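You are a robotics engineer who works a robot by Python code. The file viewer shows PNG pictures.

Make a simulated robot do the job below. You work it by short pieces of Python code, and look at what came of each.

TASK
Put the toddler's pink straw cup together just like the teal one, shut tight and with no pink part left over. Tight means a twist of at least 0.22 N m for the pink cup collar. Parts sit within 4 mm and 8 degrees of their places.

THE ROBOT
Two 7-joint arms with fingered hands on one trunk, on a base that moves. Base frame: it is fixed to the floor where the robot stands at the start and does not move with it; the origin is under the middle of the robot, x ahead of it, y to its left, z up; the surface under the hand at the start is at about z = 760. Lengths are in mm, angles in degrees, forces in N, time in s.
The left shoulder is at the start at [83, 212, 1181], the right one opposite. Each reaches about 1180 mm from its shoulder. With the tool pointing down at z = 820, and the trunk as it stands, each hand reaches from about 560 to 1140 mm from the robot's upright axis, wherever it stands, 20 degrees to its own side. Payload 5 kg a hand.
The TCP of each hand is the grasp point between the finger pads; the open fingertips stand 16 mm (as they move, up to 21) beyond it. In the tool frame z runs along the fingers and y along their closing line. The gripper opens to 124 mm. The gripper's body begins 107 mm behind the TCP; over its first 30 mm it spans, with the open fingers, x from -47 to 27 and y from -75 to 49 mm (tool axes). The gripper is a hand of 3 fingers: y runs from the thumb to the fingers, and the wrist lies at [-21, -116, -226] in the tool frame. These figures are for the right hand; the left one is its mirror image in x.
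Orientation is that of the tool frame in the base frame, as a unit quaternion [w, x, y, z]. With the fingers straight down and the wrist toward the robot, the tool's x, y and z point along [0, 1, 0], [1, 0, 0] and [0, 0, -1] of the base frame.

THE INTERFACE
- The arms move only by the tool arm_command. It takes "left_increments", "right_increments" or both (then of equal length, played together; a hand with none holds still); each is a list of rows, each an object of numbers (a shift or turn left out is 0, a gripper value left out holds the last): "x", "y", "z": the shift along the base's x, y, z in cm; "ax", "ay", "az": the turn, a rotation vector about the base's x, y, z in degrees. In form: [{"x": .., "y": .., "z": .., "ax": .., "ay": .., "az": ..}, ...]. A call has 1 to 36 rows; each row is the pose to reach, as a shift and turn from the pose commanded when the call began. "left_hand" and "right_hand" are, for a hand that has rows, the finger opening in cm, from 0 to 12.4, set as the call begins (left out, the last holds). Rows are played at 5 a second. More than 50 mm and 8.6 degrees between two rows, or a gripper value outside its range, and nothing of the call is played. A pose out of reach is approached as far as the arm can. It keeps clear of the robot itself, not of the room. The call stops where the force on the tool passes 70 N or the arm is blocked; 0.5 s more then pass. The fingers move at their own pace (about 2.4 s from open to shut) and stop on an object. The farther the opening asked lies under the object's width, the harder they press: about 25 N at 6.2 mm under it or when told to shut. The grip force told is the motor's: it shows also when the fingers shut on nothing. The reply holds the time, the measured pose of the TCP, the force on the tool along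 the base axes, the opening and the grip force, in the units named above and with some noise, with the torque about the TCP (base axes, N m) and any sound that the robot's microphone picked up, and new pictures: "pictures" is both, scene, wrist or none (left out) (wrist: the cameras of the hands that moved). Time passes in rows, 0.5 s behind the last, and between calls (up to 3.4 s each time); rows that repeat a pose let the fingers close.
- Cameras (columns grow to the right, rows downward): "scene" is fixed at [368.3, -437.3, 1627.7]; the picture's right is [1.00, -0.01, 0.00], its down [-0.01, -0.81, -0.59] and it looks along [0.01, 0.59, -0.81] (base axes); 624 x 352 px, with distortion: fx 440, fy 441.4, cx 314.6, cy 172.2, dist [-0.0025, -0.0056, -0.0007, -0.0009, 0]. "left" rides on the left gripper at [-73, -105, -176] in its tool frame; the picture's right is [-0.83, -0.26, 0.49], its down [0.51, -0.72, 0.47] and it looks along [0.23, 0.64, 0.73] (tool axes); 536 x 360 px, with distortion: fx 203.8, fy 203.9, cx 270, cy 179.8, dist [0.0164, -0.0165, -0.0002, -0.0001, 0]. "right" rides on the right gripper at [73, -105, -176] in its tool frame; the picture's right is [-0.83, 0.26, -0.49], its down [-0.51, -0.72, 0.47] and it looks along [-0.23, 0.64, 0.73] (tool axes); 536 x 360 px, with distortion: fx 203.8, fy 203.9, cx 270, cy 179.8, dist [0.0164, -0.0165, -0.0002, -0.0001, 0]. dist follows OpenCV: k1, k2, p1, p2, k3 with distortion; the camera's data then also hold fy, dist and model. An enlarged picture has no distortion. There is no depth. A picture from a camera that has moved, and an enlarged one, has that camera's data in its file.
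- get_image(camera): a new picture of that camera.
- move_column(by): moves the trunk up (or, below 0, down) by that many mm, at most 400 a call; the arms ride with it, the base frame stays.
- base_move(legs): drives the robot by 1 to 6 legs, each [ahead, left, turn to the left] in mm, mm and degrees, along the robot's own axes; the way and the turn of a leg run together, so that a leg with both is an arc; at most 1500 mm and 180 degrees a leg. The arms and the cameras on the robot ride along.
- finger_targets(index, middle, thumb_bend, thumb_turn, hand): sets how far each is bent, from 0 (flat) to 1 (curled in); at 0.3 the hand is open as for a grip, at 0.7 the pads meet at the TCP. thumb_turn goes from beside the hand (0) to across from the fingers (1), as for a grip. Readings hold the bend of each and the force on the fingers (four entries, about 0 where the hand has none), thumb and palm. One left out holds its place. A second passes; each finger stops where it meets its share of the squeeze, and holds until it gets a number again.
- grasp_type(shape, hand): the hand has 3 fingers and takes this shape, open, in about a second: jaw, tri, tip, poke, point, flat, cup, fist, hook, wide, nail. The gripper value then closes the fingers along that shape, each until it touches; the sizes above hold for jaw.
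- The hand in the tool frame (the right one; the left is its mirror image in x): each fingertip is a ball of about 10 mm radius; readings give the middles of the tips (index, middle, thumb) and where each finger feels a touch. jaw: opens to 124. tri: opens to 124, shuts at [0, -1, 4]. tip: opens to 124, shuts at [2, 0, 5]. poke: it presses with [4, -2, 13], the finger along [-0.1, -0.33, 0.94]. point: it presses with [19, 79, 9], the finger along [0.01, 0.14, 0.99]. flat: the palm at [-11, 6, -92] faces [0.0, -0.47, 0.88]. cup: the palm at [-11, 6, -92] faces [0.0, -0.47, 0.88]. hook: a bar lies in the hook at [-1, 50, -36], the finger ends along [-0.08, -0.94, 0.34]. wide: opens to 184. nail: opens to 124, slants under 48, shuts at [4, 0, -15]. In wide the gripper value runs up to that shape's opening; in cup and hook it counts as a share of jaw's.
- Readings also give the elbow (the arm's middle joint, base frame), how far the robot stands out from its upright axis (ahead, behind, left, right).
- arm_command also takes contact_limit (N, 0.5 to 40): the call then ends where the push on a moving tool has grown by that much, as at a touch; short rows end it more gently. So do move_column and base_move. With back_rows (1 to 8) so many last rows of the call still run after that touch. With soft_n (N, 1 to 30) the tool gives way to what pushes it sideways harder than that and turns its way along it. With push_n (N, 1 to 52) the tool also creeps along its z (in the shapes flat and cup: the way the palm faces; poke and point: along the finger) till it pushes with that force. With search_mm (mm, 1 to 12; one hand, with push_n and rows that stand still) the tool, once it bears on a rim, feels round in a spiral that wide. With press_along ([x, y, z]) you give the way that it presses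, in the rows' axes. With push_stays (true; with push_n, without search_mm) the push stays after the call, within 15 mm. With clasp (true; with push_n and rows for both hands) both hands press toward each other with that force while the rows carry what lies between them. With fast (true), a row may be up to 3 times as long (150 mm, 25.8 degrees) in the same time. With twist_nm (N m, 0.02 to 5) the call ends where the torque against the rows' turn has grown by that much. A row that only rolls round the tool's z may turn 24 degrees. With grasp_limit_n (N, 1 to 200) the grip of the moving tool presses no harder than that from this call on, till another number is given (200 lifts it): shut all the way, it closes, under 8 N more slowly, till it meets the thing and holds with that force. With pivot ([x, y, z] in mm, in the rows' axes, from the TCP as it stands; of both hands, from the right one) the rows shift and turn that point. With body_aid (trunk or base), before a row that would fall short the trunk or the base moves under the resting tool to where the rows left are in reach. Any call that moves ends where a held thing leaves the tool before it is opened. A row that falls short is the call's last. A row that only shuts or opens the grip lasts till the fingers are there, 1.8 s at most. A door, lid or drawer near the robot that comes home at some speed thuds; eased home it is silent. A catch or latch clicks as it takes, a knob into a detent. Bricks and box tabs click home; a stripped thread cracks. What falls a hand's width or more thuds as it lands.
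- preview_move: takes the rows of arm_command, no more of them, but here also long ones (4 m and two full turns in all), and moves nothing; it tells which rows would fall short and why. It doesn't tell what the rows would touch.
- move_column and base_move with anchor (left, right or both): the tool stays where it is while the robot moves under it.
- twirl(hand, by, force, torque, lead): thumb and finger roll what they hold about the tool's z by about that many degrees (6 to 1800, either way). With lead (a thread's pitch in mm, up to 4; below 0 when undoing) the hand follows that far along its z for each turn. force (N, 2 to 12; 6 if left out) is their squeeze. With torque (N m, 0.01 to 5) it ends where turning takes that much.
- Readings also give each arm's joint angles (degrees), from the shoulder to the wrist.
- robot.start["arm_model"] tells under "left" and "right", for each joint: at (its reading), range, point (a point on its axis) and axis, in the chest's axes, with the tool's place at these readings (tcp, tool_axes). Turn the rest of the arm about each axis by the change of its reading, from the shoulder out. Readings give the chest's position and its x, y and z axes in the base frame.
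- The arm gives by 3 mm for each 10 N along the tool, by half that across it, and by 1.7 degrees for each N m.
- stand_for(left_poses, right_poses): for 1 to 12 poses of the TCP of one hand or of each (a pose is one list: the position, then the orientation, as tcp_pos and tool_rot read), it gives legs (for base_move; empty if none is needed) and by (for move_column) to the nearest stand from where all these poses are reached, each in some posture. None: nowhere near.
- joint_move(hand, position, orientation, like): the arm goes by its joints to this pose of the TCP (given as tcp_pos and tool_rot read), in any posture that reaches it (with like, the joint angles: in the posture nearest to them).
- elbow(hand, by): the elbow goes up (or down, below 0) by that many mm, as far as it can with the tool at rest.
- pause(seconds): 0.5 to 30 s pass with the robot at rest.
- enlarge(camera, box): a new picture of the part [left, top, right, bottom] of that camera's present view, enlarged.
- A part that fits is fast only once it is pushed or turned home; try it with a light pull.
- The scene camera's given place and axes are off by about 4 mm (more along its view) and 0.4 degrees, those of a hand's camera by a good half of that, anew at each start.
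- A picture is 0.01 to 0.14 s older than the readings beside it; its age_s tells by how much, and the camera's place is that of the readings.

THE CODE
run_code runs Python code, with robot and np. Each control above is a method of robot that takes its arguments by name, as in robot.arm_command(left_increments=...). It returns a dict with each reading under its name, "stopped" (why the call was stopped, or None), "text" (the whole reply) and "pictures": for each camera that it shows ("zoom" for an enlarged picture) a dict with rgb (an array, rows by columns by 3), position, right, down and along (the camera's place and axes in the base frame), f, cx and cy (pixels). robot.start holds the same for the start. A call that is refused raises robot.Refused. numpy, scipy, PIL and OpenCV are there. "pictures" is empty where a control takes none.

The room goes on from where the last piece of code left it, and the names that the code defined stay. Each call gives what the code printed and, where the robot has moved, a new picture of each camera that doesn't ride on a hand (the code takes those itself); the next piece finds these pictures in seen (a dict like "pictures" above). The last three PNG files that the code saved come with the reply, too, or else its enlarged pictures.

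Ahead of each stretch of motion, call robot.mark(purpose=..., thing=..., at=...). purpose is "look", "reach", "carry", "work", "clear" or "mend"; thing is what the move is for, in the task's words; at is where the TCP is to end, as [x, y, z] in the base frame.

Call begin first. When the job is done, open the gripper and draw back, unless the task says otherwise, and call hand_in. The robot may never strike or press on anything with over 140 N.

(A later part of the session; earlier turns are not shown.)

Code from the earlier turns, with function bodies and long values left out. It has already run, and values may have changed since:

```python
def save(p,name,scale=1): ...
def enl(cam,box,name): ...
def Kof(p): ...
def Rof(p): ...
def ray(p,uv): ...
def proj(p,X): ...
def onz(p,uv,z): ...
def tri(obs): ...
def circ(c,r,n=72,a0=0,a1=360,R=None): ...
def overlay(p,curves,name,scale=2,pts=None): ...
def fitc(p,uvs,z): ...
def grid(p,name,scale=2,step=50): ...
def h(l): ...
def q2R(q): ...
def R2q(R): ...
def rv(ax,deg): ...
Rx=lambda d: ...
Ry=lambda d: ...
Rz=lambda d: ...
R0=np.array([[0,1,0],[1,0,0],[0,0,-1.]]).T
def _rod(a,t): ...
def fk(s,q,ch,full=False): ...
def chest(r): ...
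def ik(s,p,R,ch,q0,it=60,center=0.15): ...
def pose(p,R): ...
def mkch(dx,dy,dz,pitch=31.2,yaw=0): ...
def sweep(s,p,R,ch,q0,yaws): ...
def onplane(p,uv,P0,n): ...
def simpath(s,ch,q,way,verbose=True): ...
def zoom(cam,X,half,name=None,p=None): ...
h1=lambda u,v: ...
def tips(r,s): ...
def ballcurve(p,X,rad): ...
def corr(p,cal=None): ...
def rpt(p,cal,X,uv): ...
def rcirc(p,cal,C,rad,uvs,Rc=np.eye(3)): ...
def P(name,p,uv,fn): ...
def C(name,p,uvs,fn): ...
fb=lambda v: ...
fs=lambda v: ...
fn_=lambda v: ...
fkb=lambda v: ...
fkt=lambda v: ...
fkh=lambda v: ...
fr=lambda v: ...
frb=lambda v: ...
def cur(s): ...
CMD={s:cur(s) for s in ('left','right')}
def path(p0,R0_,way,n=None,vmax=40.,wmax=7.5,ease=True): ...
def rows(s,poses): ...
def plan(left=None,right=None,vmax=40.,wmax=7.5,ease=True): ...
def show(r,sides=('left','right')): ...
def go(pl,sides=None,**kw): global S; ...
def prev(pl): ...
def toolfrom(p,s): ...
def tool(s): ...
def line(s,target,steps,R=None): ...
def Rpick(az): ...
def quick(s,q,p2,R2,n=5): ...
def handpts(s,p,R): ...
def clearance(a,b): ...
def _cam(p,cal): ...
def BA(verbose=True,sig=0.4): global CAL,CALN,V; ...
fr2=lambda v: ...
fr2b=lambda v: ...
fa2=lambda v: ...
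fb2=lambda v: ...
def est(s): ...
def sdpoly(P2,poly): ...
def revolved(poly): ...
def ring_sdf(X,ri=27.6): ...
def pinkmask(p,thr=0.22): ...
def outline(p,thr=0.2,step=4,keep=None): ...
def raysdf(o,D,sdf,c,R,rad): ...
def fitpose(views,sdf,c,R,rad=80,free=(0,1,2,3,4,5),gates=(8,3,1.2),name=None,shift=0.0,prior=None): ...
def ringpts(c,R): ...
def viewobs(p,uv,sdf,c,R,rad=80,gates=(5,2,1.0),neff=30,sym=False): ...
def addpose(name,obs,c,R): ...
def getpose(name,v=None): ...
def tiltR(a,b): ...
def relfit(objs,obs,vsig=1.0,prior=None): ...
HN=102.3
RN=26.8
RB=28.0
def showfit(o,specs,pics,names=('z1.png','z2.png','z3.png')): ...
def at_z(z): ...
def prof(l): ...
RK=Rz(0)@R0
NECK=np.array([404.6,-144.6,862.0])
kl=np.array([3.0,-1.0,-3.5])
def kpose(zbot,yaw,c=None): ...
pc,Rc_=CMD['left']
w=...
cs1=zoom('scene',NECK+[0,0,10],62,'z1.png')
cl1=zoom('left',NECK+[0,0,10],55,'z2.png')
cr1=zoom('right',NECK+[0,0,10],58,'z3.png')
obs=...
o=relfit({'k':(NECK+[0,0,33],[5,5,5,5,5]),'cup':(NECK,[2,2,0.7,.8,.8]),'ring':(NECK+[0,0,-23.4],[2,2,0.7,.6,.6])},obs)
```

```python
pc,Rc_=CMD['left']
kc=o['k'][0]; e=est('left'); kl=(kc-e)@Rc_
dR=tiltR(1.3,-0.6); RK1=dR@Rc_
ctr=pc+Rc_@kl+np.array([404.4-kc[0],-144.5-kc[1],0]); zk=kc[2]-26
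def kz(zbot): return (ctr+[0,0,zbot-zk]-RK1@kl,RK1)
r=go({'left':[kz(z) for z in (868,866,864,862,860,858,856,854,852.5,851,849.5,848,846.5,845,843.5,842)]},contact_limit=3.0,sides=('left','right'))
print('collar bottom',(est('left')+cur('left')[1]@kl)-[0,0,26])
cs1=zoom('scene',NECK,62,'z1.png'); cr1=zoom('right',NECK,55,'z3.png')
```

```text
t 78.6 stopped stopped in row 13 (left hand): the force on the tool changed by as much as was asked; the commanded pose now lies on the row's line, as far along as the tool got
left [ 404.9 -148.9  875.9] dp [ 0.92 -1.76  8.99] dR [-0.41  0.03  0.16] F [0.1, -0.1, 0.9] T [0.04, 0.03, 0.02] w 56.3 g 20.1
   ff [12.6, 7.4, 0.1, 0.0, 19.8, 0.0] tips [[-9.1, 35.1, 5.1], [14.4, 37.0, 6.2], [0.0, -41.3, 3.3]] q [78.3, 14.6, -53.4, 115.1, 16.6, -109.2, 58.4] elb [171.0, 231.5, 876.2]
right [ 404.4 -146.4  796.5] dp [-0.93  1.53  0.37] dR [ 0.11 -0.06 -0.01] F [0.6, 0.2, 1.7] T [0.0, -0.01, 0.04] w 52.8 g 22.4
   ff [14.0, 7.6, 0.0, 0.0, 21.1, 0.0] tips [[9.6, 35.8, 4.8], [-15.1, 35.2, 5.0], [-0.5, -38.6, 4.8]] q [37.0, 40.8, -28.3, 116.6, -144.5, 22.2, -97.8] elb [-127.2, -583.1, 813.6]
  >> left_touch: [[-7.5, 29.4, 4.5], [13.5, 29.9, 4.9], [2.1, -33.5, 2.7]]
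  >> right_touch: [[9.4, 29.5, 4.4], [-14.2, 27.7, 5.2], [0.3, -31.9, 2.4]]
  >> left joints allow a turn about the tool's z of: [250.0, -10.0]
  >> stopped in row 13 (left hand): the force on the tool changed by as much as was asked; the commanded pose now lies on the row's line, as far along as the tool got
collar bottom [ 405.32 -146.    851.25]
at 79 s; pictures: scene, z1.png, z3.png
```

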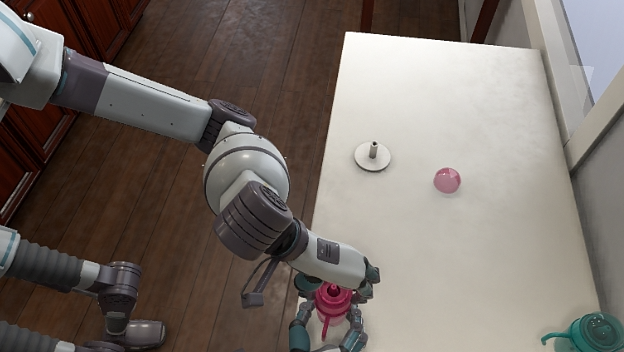

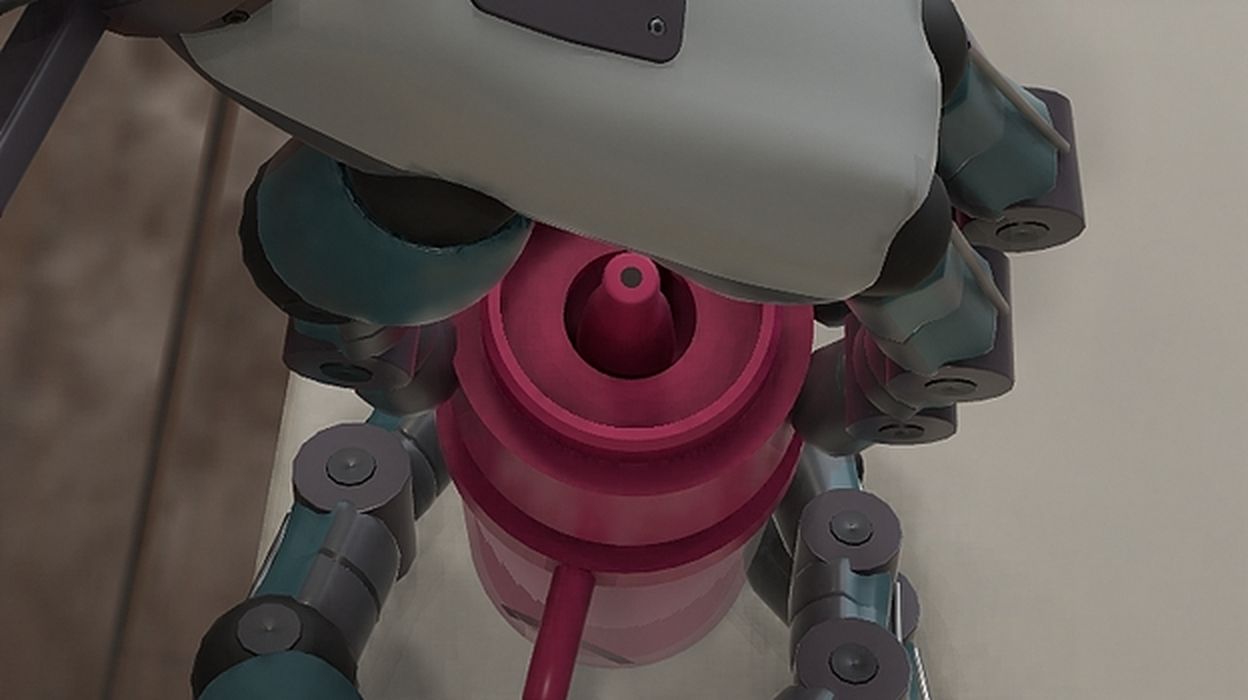

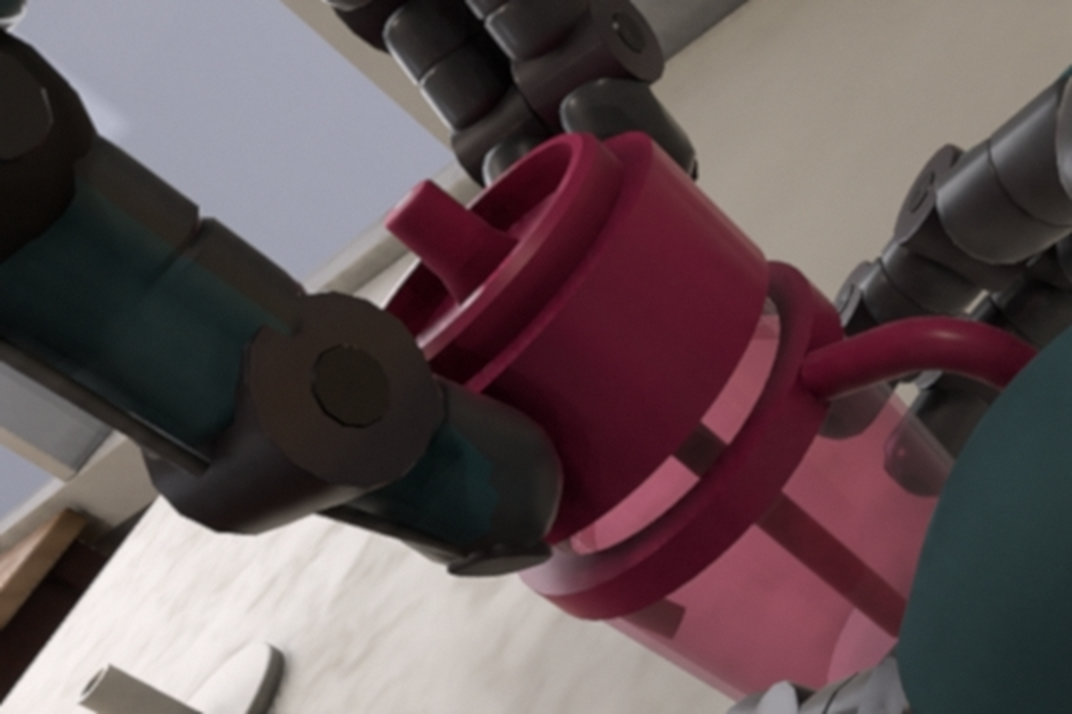

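```python
CMD['left']=(kz(851.2)[0],RK1)
def turnrows(total,step=8.0,axis=None,dz_per_deg=0.0):
    pc,Rc_=CMD['left']; c=pc+Rc_@kl if axis is None else np.r_[axis,pc[2]]
    n=int(np.ceil(abs(total)/step))+1
    wts=np.minimum(1,np.minimum(np.arange(1,n+1),np.arange(n,0,-1))/2.0); A=np.cumsum(wts)/wts.sum()*total
    return [(c+Rz(a)@(pc-c)+[0,0,dz_per_deg*abs(a)],Rz(a)@Rc_) for a in A]
def yawof(R): return np.degrees(np.arctan2(R[1,1],R[0,1]))
def kstate():
    e=est('left'); R=cur('left')[1]; print('yaw %.1f'%yawof(R),'collar bottom',e+R@kl-[0,0,26]); return e
w=turnrows(-176); print(len(w)); prev({'left':w})
robot.mark(purpose='work',thing='pink cup collar',at=[float(x) for x in w[-1][0].round()])
r=go({'left':w},push_n=3.0,twist_nm=0.15,sides=('left','right'))
e=kstate()
cs1=zoom('scene',NECK,70,'z1.png'); cr1=zoom('right',NECK,55,'z3.png')
```

```text
23
every row is in reach
left fingertips at the last pose, as now bent (base frame): [[367.0, -136.0, 870.0], [367.0, -160.0, 870.0], [444.0, -140.0, 871.0]]
t 83.6 stopped None
left [ 403.2 -142.3  873.6] dp [ 0.68 -1.38 -2.51] dR [ 0.03 -0.23  0.3 ] F [-0.6, 2.7, 1.3] T [0.07, 0.0, 0.02] w 56.1 g 20.0
   ff [13.1, 7.0, 0.0, 0.0, 19.2, 0.1] tips [[-9.5, 36.2, 4.0], [14.4, 37.0, 6.2], [0.0, -41.3, 3.3]] q [99.5, 11.0, -65.3, 75.4, 100.6, -116.3, -106.1] elb [257.7, 198.6, 1019.0]
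right [ 405.  -148.1  796.7] dp [-0.33 -0.17  0.57] dR [ 0.12  0.03 -0.14] F [0.6, -1.9, 0.5] T [-0.02, -0.02, -0.01] w 52.9 g 22.3
   ff [13.5, 7.7, 0.1, 0.0, 20.7, 0.0] tips [[9.6, 35.8, 4.8], [-15.1, 35.2, 5.0], [0.9, -39.1, 3.9]] q [36.9, 40.9, -28.2, 116.6, -144.4, 22.2, -97.7] elb [-127.2, -583.1, 813.6]
  >> left_touch: [[-7.4, 30.2, 4.0], [13.0, 30.2, 5.1], [1.2, -34.2, 2.5]]
  >> right_touch: [[9.6, 29.4, 3.5], [-14.5, 27.5, 5.5], [1.3, -31.2, 2.2]]
  >> left joints allow a turn about the tool's z of: [70.0, -260.0]
yaw -175.7 collar bottom [ 404.15 -145.74  849.13]
at 84 s; pictures: scene, z1.png, z3.png
```

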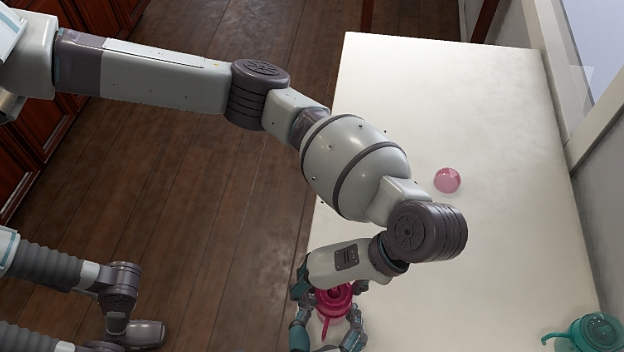

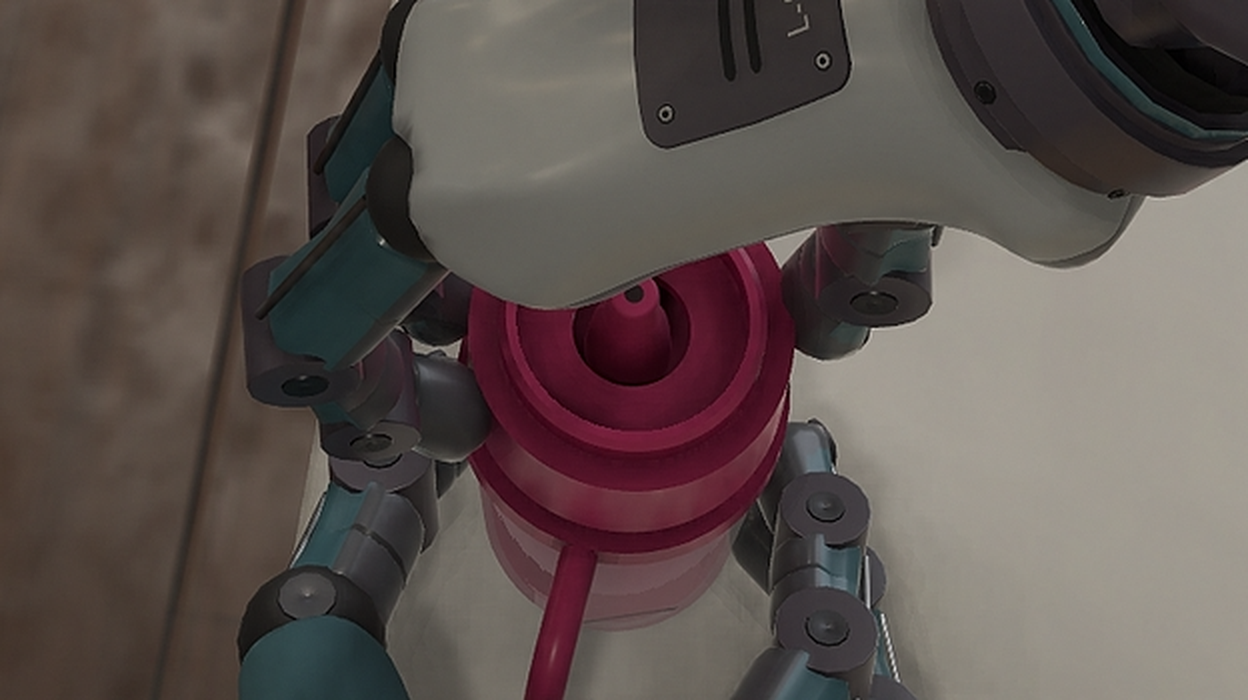

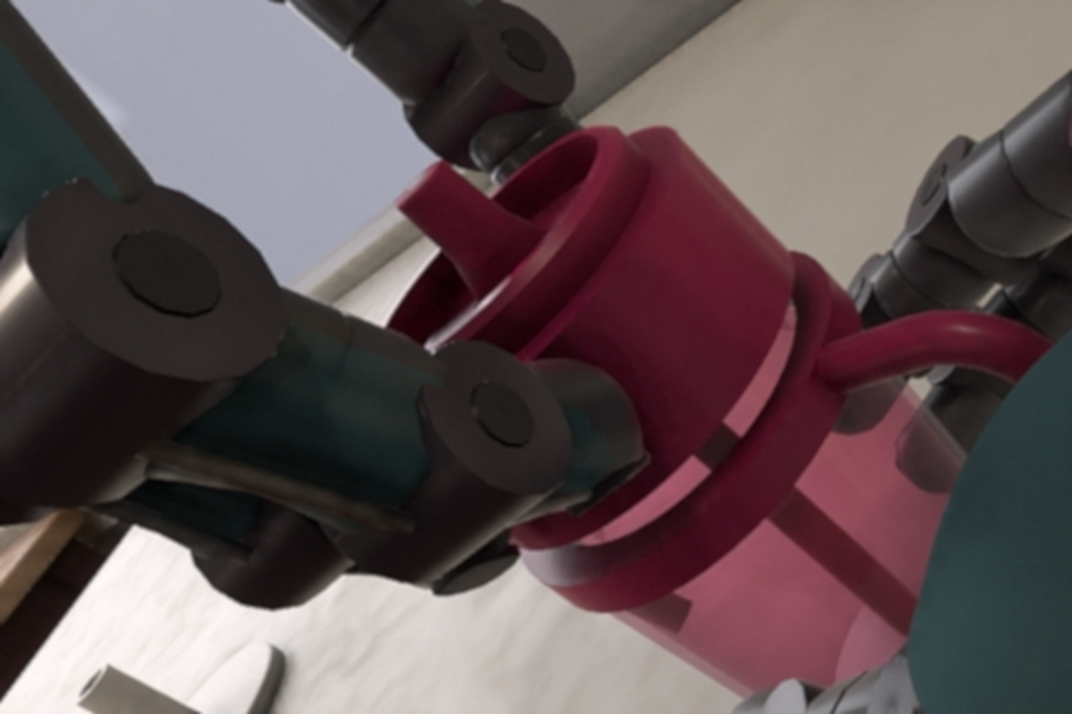

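```python
cl1=zoom('left',NECK+[0,0,-20],75,'z2.png')
obs=[(cs1,'k',0,12,[(574,335),(632,386),(691,330)]),(cs1,'k',0,32.9,[(467,330),(500,430),(560,475),(630,491),(720,463),(796,335)]),(cs1,'k',-26,32.9,[(630,532),(720,506),(540,508)]),
(cs1,'cup',32.9,0,[(634,294)]),(cs1,'ring',3.5,35,[(625,552),(700,534),(530,523)]),(cs1,'cup',-HN,RB,[(620,630),(525,592),(700,590)]),
(cr1,'k',0,32.9,[(662,126),(610,250),(535,355)]),(cr1,'k',-26,32.9,[(794,270),(765,355),(690,457),(580,540)]),(cr1,'ring',3.5,35,[(805,253),(831,300),(524,565),(555,586)]),(cr1,'cup',32.9,0,[(420,183)])]
o=relfit({'k':(NECK+[0,0,13],[5,5,5,5,5]),'cup':(NECK,[3,3,0.7,2,2]),'ring':(NECK+[0,0,-23.4],[3,3,0.7,2,2])},obs)
showfit(o,[('k',0,32.9),('k',-26,32.9),('ring',3.5,35),('cup',0,RN),('cup',-HN,RB),('k',0,12)],[cs1,cl1,cr1])
```

```text
k [ 405.23 -147.5   874.33] tilt [-0.3   0.64] sd [0.8  0.91 0.59 0.53 0.46]
cup [ 405.07 -147.48  862.57] tilt [1.76 0.32] sd [0.8  0.91 0.52 0.15 0.16]
ring [ 404.67 -146.78  838.54] tilt [1.44 0.36] sd [0.87 0.93 0.51 1.02 1.47]
view offs [-0.6  0.5  0.6  0.7 -1.5  0.4]
res [('s', 'k', 0, 0.5), ('s', 'k', 0, 0.9), ('s', 'k', -26, 0.4), ('s', 'cup', 32.9, 0.0), ('s', 'ring', 3.5, 0.2), ('s', 'cup', -102.3, 0.3), ('r', 'k', 0, 2.1), ('r', 'k', -26, 0.3), ('r', 'ring', 3.5, 0.1), ('r', 'cup', 32.9, 0.1)]
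at 84 s; pictures: z1.png, z2.png, z3.png
```

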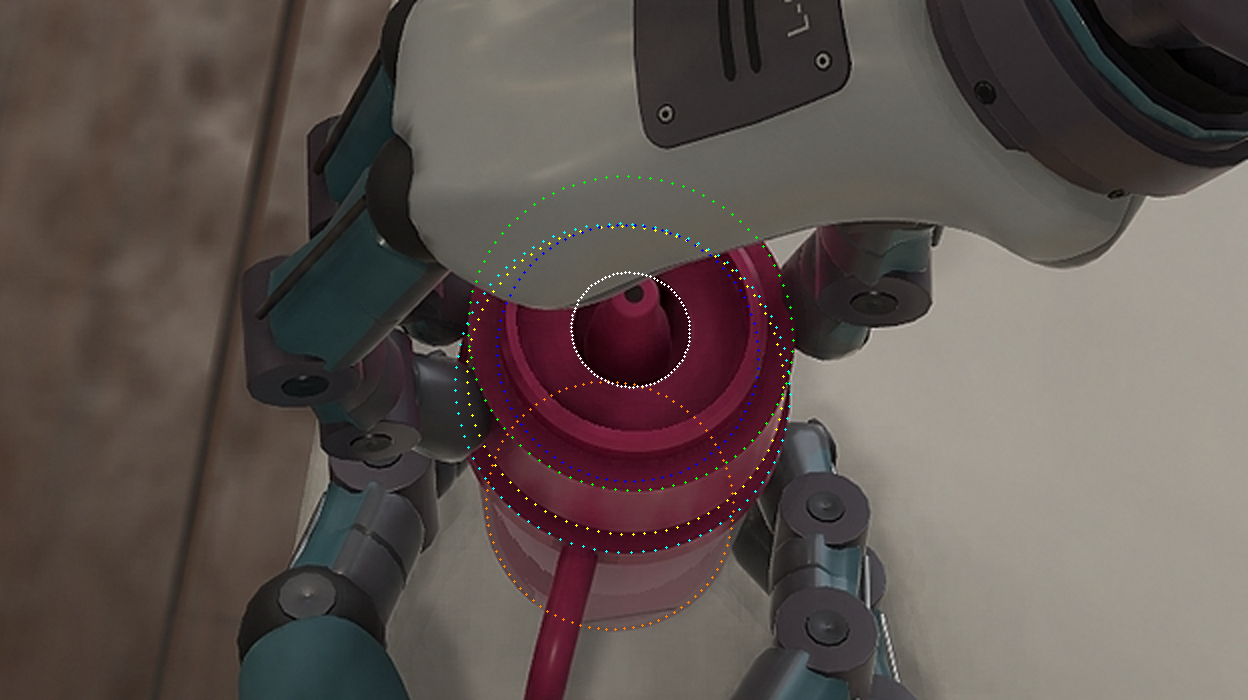

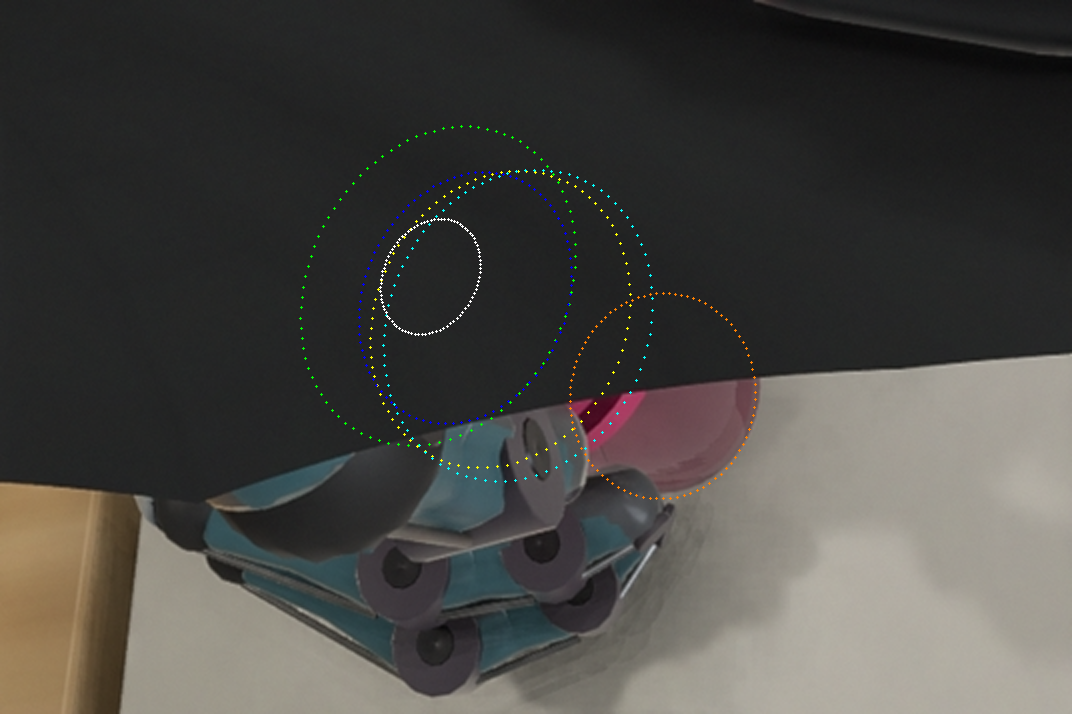

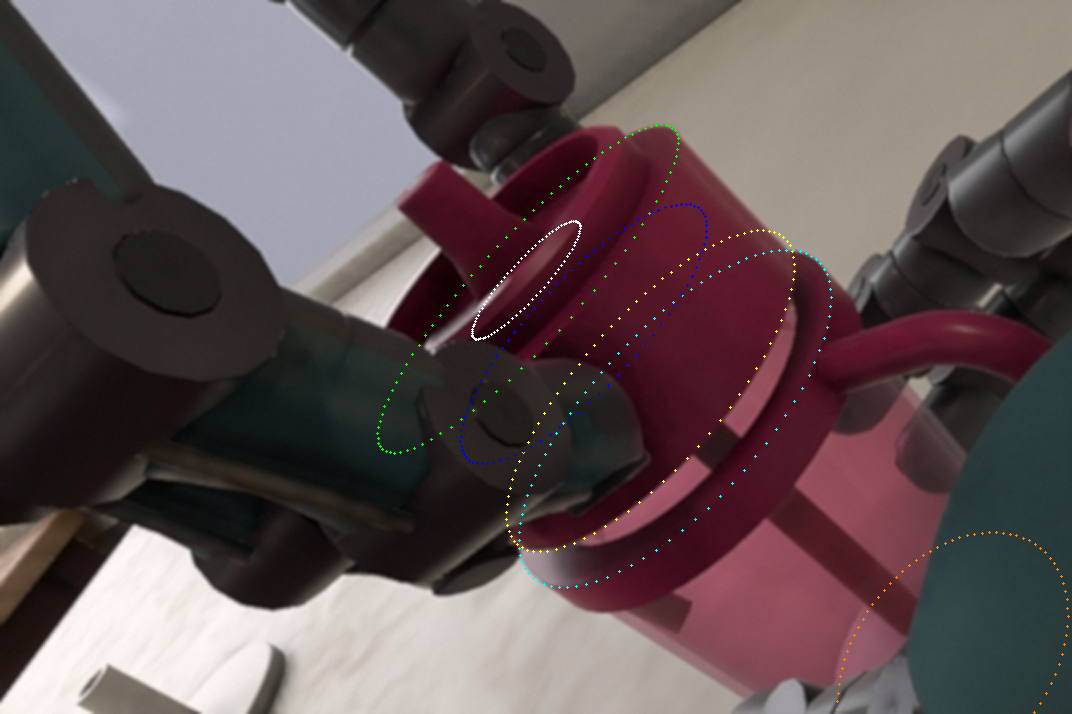

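```python
def backrows(yaw_to,axis,ztcp,step=15.0):
    pc,Rc_=CMD['left']; y0=yawof(Rc_)
    if y0>90: y0-=360
    Pm=np.r_[axis,ztcp]; tot=yaw_to-y0
    n=int(np.ceil(abs(tot-14)/step)); out=[(pc,Rc_),(pc,Rc_),(Pm,Rz(y0+6)@R0)]
    out+=[(Pm,Rz(y0+6+(tot-13)*k/n)@R0) for k in range(1,n+1)]
    Rf=Rz(yaw_to)@R0; out.append((Pm-Rf@np.r_[KL[:2],0],Rf)); return out
KL=np.array([2.8,-0.8,-2.0])
e=est('left'); CMD['left']=(np.r_[CMD['left'][0][:2],e[2]-0.3],CMD['left'][1])
w=backrows(0,[404.3,-145.3],872.3); print(len(w)); prev({'left':w})
robot.mark(purpose='work',thing='pink cup collar',at=[float(x) for x in w[-1][0].round()])
r=go({'left':w},left_hand=8.4,sides=('left','right'))
cs1=zoom('scene',NECK,62,'z1.png'); cl1=zoom('left',NECK,55,'z2.png'); cr1=zoom('right',NECK,55,'z3.png')
```

```text
15
every row is in reach
left fingertips at the last pose, as now bent (base frame): [[442.0, -159.0, 868.0], [443.0, -135.0, 867.0], [365.0, -150.0, 869.0]]
t 88.1 stopped None
left [ 406.4 -149.9  872.2] dp [ 1.3 -1.8 -0.1] dR [-0.41  0.08  0.16] F [-0.2, 0.6, 0.0] T [0.0, 0.01, 0.0] w 81.9 g 0.0
   ff [0.1, 0.1, 0.1, 0.0, 0.0, 0.0] tips [[-9.6, 52.8, 4.4], [14.8, 51.4, 4.0], [1.1, -53.7, 3.2]] q [94.4, 23.2, -71.4, 114.9, 32.6, -99.9, 76.7] elb [221.9, 297.4, 989.1]
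right [ 405.1 -147.6  796.9] dp [-0.23  0.33  0.77] dR [-0.   -0.07 -0.12] F [0.3, 0.1, 1.2] T [-0.05, -0.02, -0.02] w 52.3 g 22.1
   ff [14.0, 8.4, 0.1, 0.0, 22.0, 0.1] tips [[8.8, 35.5, 4.9], [-15.1, 35.2, 5.0], [-1.0, -38.0, 3.2]] q [36.9, 40.9, -28.3, 116.5, -144.5, 22.2, -97.8] elb [-127.2, -583.1, 813.6]
  >> right_touch: [[7.8, 30.1, 3.9], [-15.7, 27.5, 5.0], [-0.3, -32.3, 2.0]]
  >> left joints allow a turn about the tool's z of: [250.0, -90.0]
at 88 s; pictures: scene, z1.png, z2.png, z3.png
```

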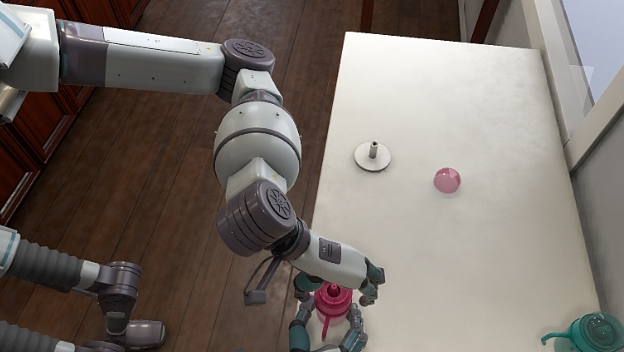

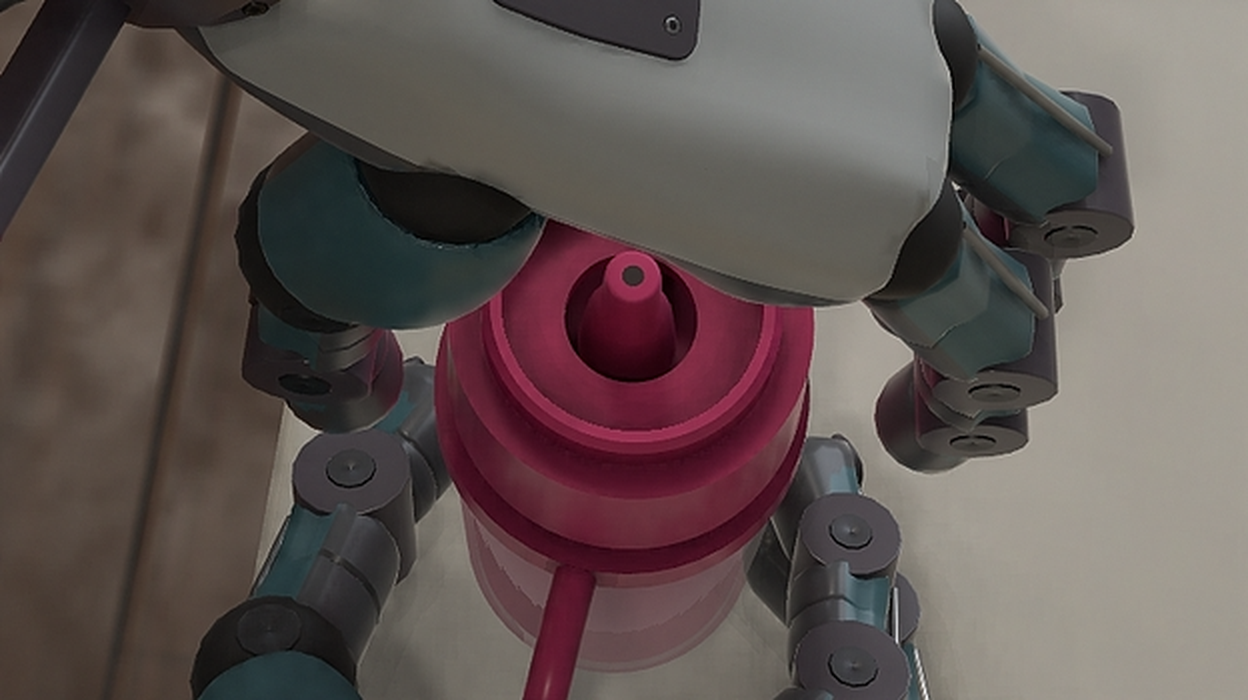

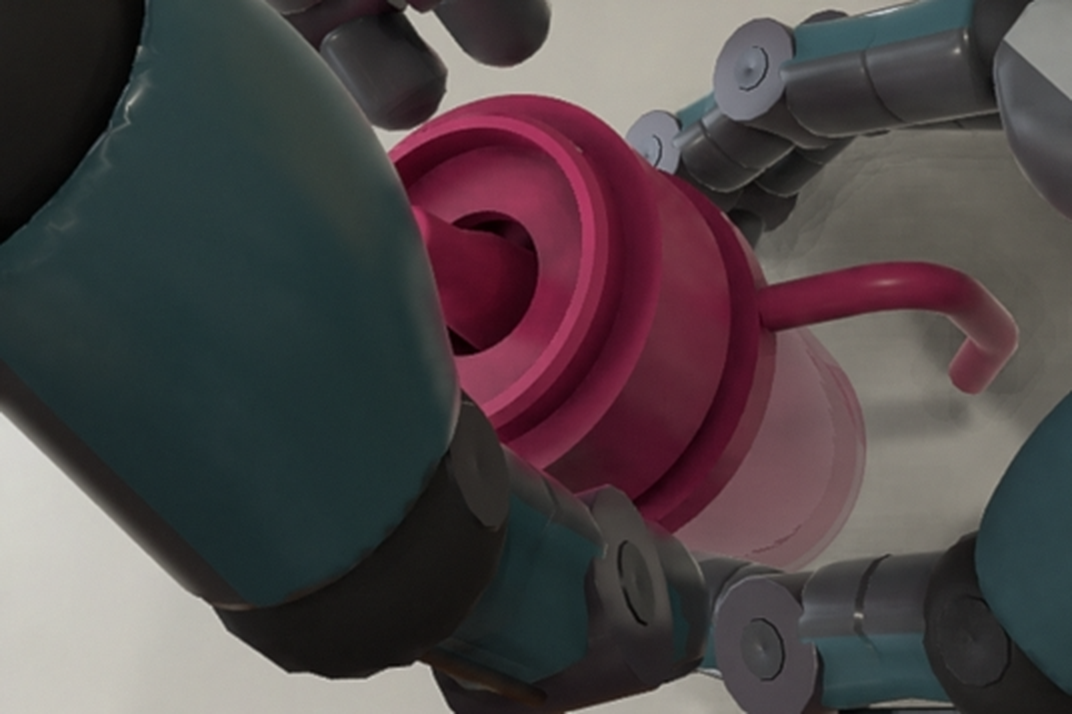

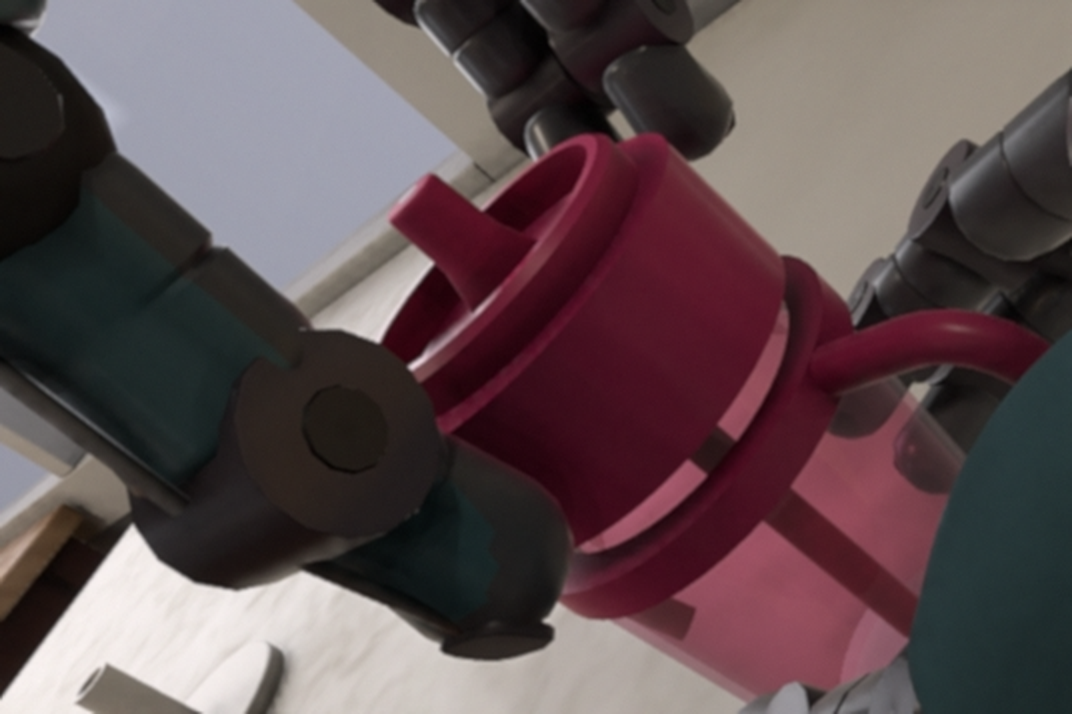

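```python
obs=[(cs1,'k',0,12,[(566,318),(631,382),(697,318)]),(cs1,'k',0,32.9,[(815,320),(630,499),(448,325),(720,476),(530,468)]),(cs1,'k',-26,32.9,[(630,549),(720,524),(540,524)]),
(cs1,'cup',32.9,0,[(633,275)]),(cs1,'ring',3.5,35,[(620,573),(700,556),(530,546),(436,385)]),(cs1,'cup',-HN,RB,[(618,671),(515,628),(705,630)]),
(cl1,'k',0,12,[(490,210),(538,265),(470,354)]),(cl1,'k',0,32.9,[(525,94),(600,120),(650,180),(662,240),(640,345),(590,425)]),(cl1,'k',-26,32.9,[(730,300),(712,400),(660,480)]),(cl1,'ring',3.5,35,[(757,320),(735,415),(680,497)]),(cl1,'cup',-HN,RB,[(865,440),(835,535)]),
(cr1,'k',0,32.9,[(655,133),(620,245),(540,350),(470,418)]),(cr1,'k',-26,32.9,[(785,275),(757,360),(685,462),(590,537)]),(cr1,'ring',3.5,35,[(795,257),(822,300)]),(cr1,'cup',32.9,0,[(410,196)])]
o=relfit({'k':(NECK+[0,0,13],[5,5,5,5,5]),'cup':(NECK,[3,3,0.7,2,2]),'ring':(NECK+[0,0,-23.4],[3,3,0.7,2,2])},obs)
e=est('left'); print(e,(o['k'][0]-e)@cur('left')[1])
```

```text
k [ 405.49 -145.21  874.4 ] tilt [-0.85  0.56] sd [0.7  0.68 0.61 0.4  0.35]
cup [ 405.11 -145.45  862.65] tilt [0.31 0.14] sd [0.69 0.71 0.56 0.15 0.17]
ring [ 404.99 -145.36  838.7 ] tilt [0.23 1.3 ] sd [0.74 0.74 0.6  1.36 1.13]
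view offs [-0.9  0.8  0.3  0.8  0.1  1.7  0.2 -1.3 -0.1]
res [('s', 'k', 0, 0.3), ('s', 'k', 0, 0.4), ('s', 'k', -26, 0.2), ('s', 'cup', 32.9, 0.1), ('s', 'ring', 3.5, 0.3), ('s', 'cup', -102.3, 0.4), ('l', 'k', 0, 0.3), ('l', 'k', 0, 0.3), ('l', 'k', -26, 0.6), ('l', 'ring', 3.5, 0.4), ('l', 'cup', -102.3, 0.2), ('r', 'k', 0, 0.6), ('r', 'k', -26, 0.4), ('r', 'ring', 3.5, 0.1), ('r', 'cup', 32.9, 0.1)]
[ 406.16 -150.1   871.94] [ 4.87 -0.66 -2.49]
at 88 s; pictures: none, as the robot has not moved
```

```python
CMD['left']=(e.copy(),CMD['left'][1])
AX=np.array([405.2,-145.3]); kl=KL.copy()
Pc=np.r_[AX,e[2]]-R0@np.r_[KL[:2],0]
r=go({'left':[(Pc,R0)]*5},left_hand=0.0,grasp_limit_n=20,sides=('left','right'))
w=turnrows(-165,axis=AX); prev({'left':w})
r=go({'left':w},push_n=3.0,twist_nm=0.15,sides=('left','right'))
e=kstate()
cr1=zoom('right',NECK,55,'z3.png')
```

```text
t 89.6 stopped None
left [ 406.6 -149.   871.8] dp [ 0.6  -0.9  -0.14] dR [-0.24  0.08  0.  ] F [0.0, -0.3, 0.4] T [-0.04, -0.01, -0.04] w 58.7 g 20.5
   ff [4.7, 3.0, 0.0, 0.1, 7.8, 0.0] tips [[-8.9, 35.8, 4.7], [15.5, 36.1, 4.6], [-0.3, -42.9, 2.8]] q [94.4, 23.3, -71.4, 115.0, 32.6, -99.9, 76.5] elb [221.8, 296.6, 985.3]
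right [ 405.  -147.6  796.9] dp [-0.33  0.33  0.77] dR [-0.   -0.07 -0.12] F [1.1, 0.6, 3.1] T [-0.05, 0.02, 0.0] w 52.3 g 22.4
   ff [14.1, 8.1, 0.0, 0.0, 22.1, 0.0] tips [[8.8, 35.5, 4.9], [-15.1, 35.2, 5.0], [-1.0, -38.0, 3.2]] q [36.9, 40.9, -28.3, 116.5, -144.4, 22.1, -97.8] elb [-127.2, -583.1, 813.6]
  >> left_mean force: [0.37, -0.18, -0.07]
  >> left_touch: [[-5.2, 30.3, 4.6], [12.7, 30.0, 4.9], [2.2, -33.8, 3.2]]
  >> right_mean force: [-0.31, -0.11, 1.79]
  >> right_touch: [[8.4, 29.6, 4.4], [-15.0, 27.3, 5.8], [-0.1, -31.5, 1.4]]
  >> left joints allow a turn about the tool's z of: [250.0, -90.0]
every row is in reach
left fingertips at the last pose, as now bent (base frame): [[367.0, -144.0, 867.0], [372.0, -167.0, 867.0], [445.0, -132.0, 869.0]]
t 94.5 stopped None
left [ 402.2 -144.   872.3] dp [-1.5  -1.2   0.36] dR [-0.16 -0.02  0.11] F [-3.4, 1.4, 2.3] T [0.04, 0.04, 0.03] w 55.1 g 19.9
   ff [12.8, 8.0, 0.0, 0.1, 18.5, 0.0] tips [[-9.2, 35.3, 5.2], [16.2, 36.4, 5.4], [-0.1, -42.3, 3.2]] q [102.3, 14.2, -70.6, 76.9, 105.7, -107.2, -97.6] elb [264.0, 222.1, 1038.9]
right [ 405.4 -148.6  797.1] dp [ 0.07 -0.67  0.97] dR [ 0.03  0.16 -0.15] F [2.6, -2.1, 2.0] T [0.01, 0.14, -0.08] w 52.5 g 21.9
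   ff [13.9, 8.8, 0.1, 0.0, 19.8, 0.1] tips [[9.6, 37.3, 4.7], [-16.2, 34.6, 5.0], [0.4, -38.7, 3.6]] q [37.0, 40.9, -28.2, 116.5, -144.4, 22.4, -97.7] elb [-125.7, -582.9, 814.7]
  >> left_touch: [[-6.5, 28.5, 4.9], [14.3, 29.0, 4.9], [1.8, -34.4, 2.7]]
  >> right_touch: [[8.0, 30.0, 3.2], [-14.3, 27.4, 4.8], [0.0, -30.9, 2.2]]
  >> left joints allow a turn about the tool's z of: [80.0, -250.0]
yaw -164.9 collar bottom [ 404.08 -146.2   847.07]
at 94 s; pictures: scene, z3.png
```

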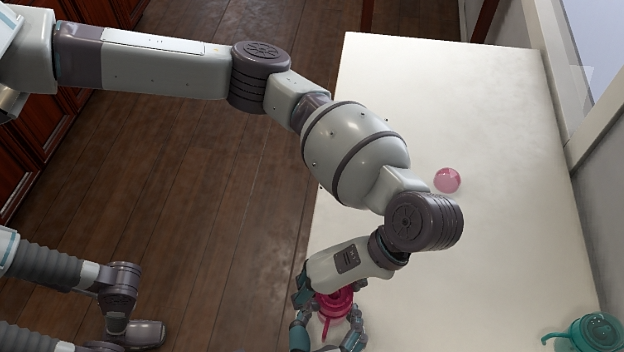

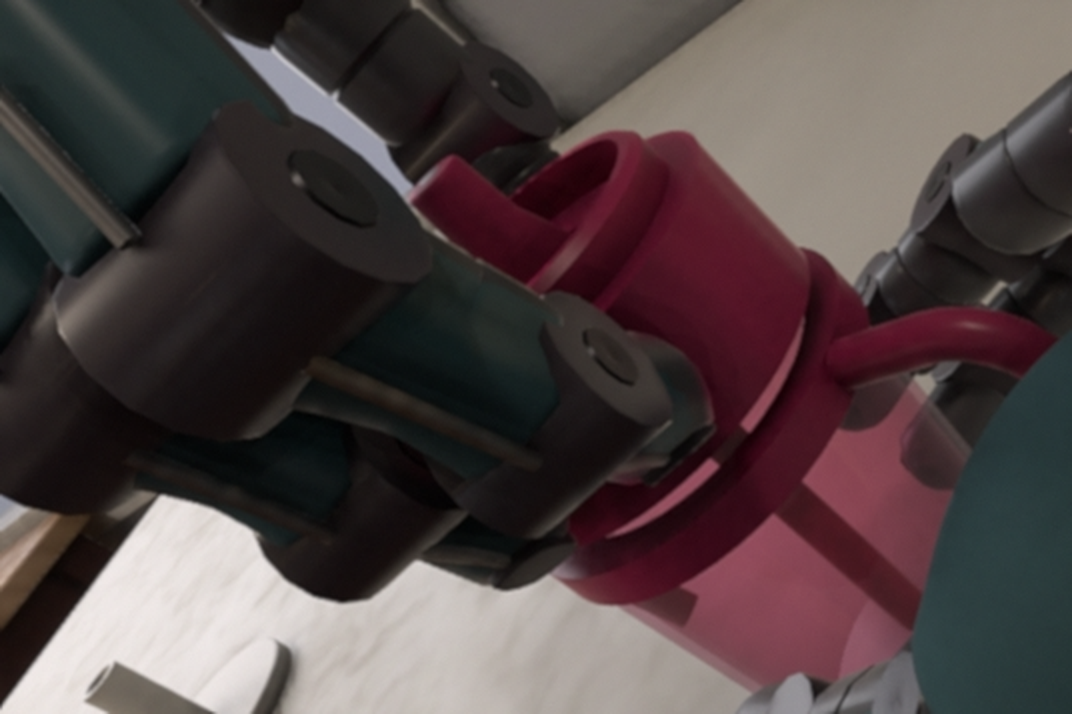

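```python
KL=np.array([3.6,-1.9,-2.0]); kl=KL.copy()
CMD['left']=(np.r_[CMD['left'][0][:2],e[2]-0.6],CMD['left'][1])
w=backrows(45,AX+[-0.4,0.6],870.3); print(len(w)); prev({'left':w})
robot.mark(purpose='work',thing='pink cup collar',at=[float(x) for x in w[-1][0].round()])
r=go({'left':w},left_hand=8.4,sides=('left','right'))
cs1=zoom('scene',NECK,62,'z1.png'); cl1=zoom('left',NECK,55,'z2.png'); cr1=zoom('right',NECK,55,'z3.png')
```

```text
18
left hand would fall short: row 16, 17, 18 (row 16: joint 6, 7 at its end (1 is at the shoulder); short by 2.0 mm and 85.0 degrees; another posture of the arm reaches the last pose; with body_aid the robot looks for a place from which the rows are in reach)
left fingertips at the last pose, as now bent (base frame): [[440.0, -128.0, 864.0], [423.0, -110.0, 864.0], [379.0, -176.0, 866.0]]
t 100.5 stopped None
left [ 409.8 -146.2  869.2] dp [ 1.11 -0.3  -1.1 ] dR [ 0.02 -0.26  0.33] F [-0.4, -0.4, 0.2] T [-0.01, 0.05, 0.04] w 84.3 g 0.0
   ff [0.0, 0.0, 0.0, 0.1, 0.1, 0.0] tips [[-8.5, 52.3, 4.0], [15.3, 51.6, 5.2], [0.0, -52.7, 4.2]] q [111.5, 15.1, -89.8, 104.5, 52.2, -115.3, 128.7] elb [275.9, 227.5, 1099.9]
right [ 405.  -147.5  796.7] dp [-0.33  0.43  0.57] dR [-0.   -0.07 -0.12] F [0.9, -0.3, 1.4] T [-0.06, 0.03, 0.07] w 52.7 g 21.6
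   ff [14.2, 8.5, 0.0, 0.1, 22.0, 0.1] tips [[7.8, 36.0, 4.7], [-16.2, 34.6, 5.0], [0.4, -38.7, 3.6]] q [37.0, 40.9, -28.3, 116.6, -144.5, 22.2, -97.8] elb [-129.0, -582.5, 811.2]
  >> right_touch: [[8.4, 29.9, 3.3], [-14.5, 27.6, 4.9], [0.1, -31.3, 2.1]]
  >> left joints allow a turn about the tool's z of: [290.0, -40.0]
at 100 s; pictures: scene, z1.png, z2.png, z3.png
```

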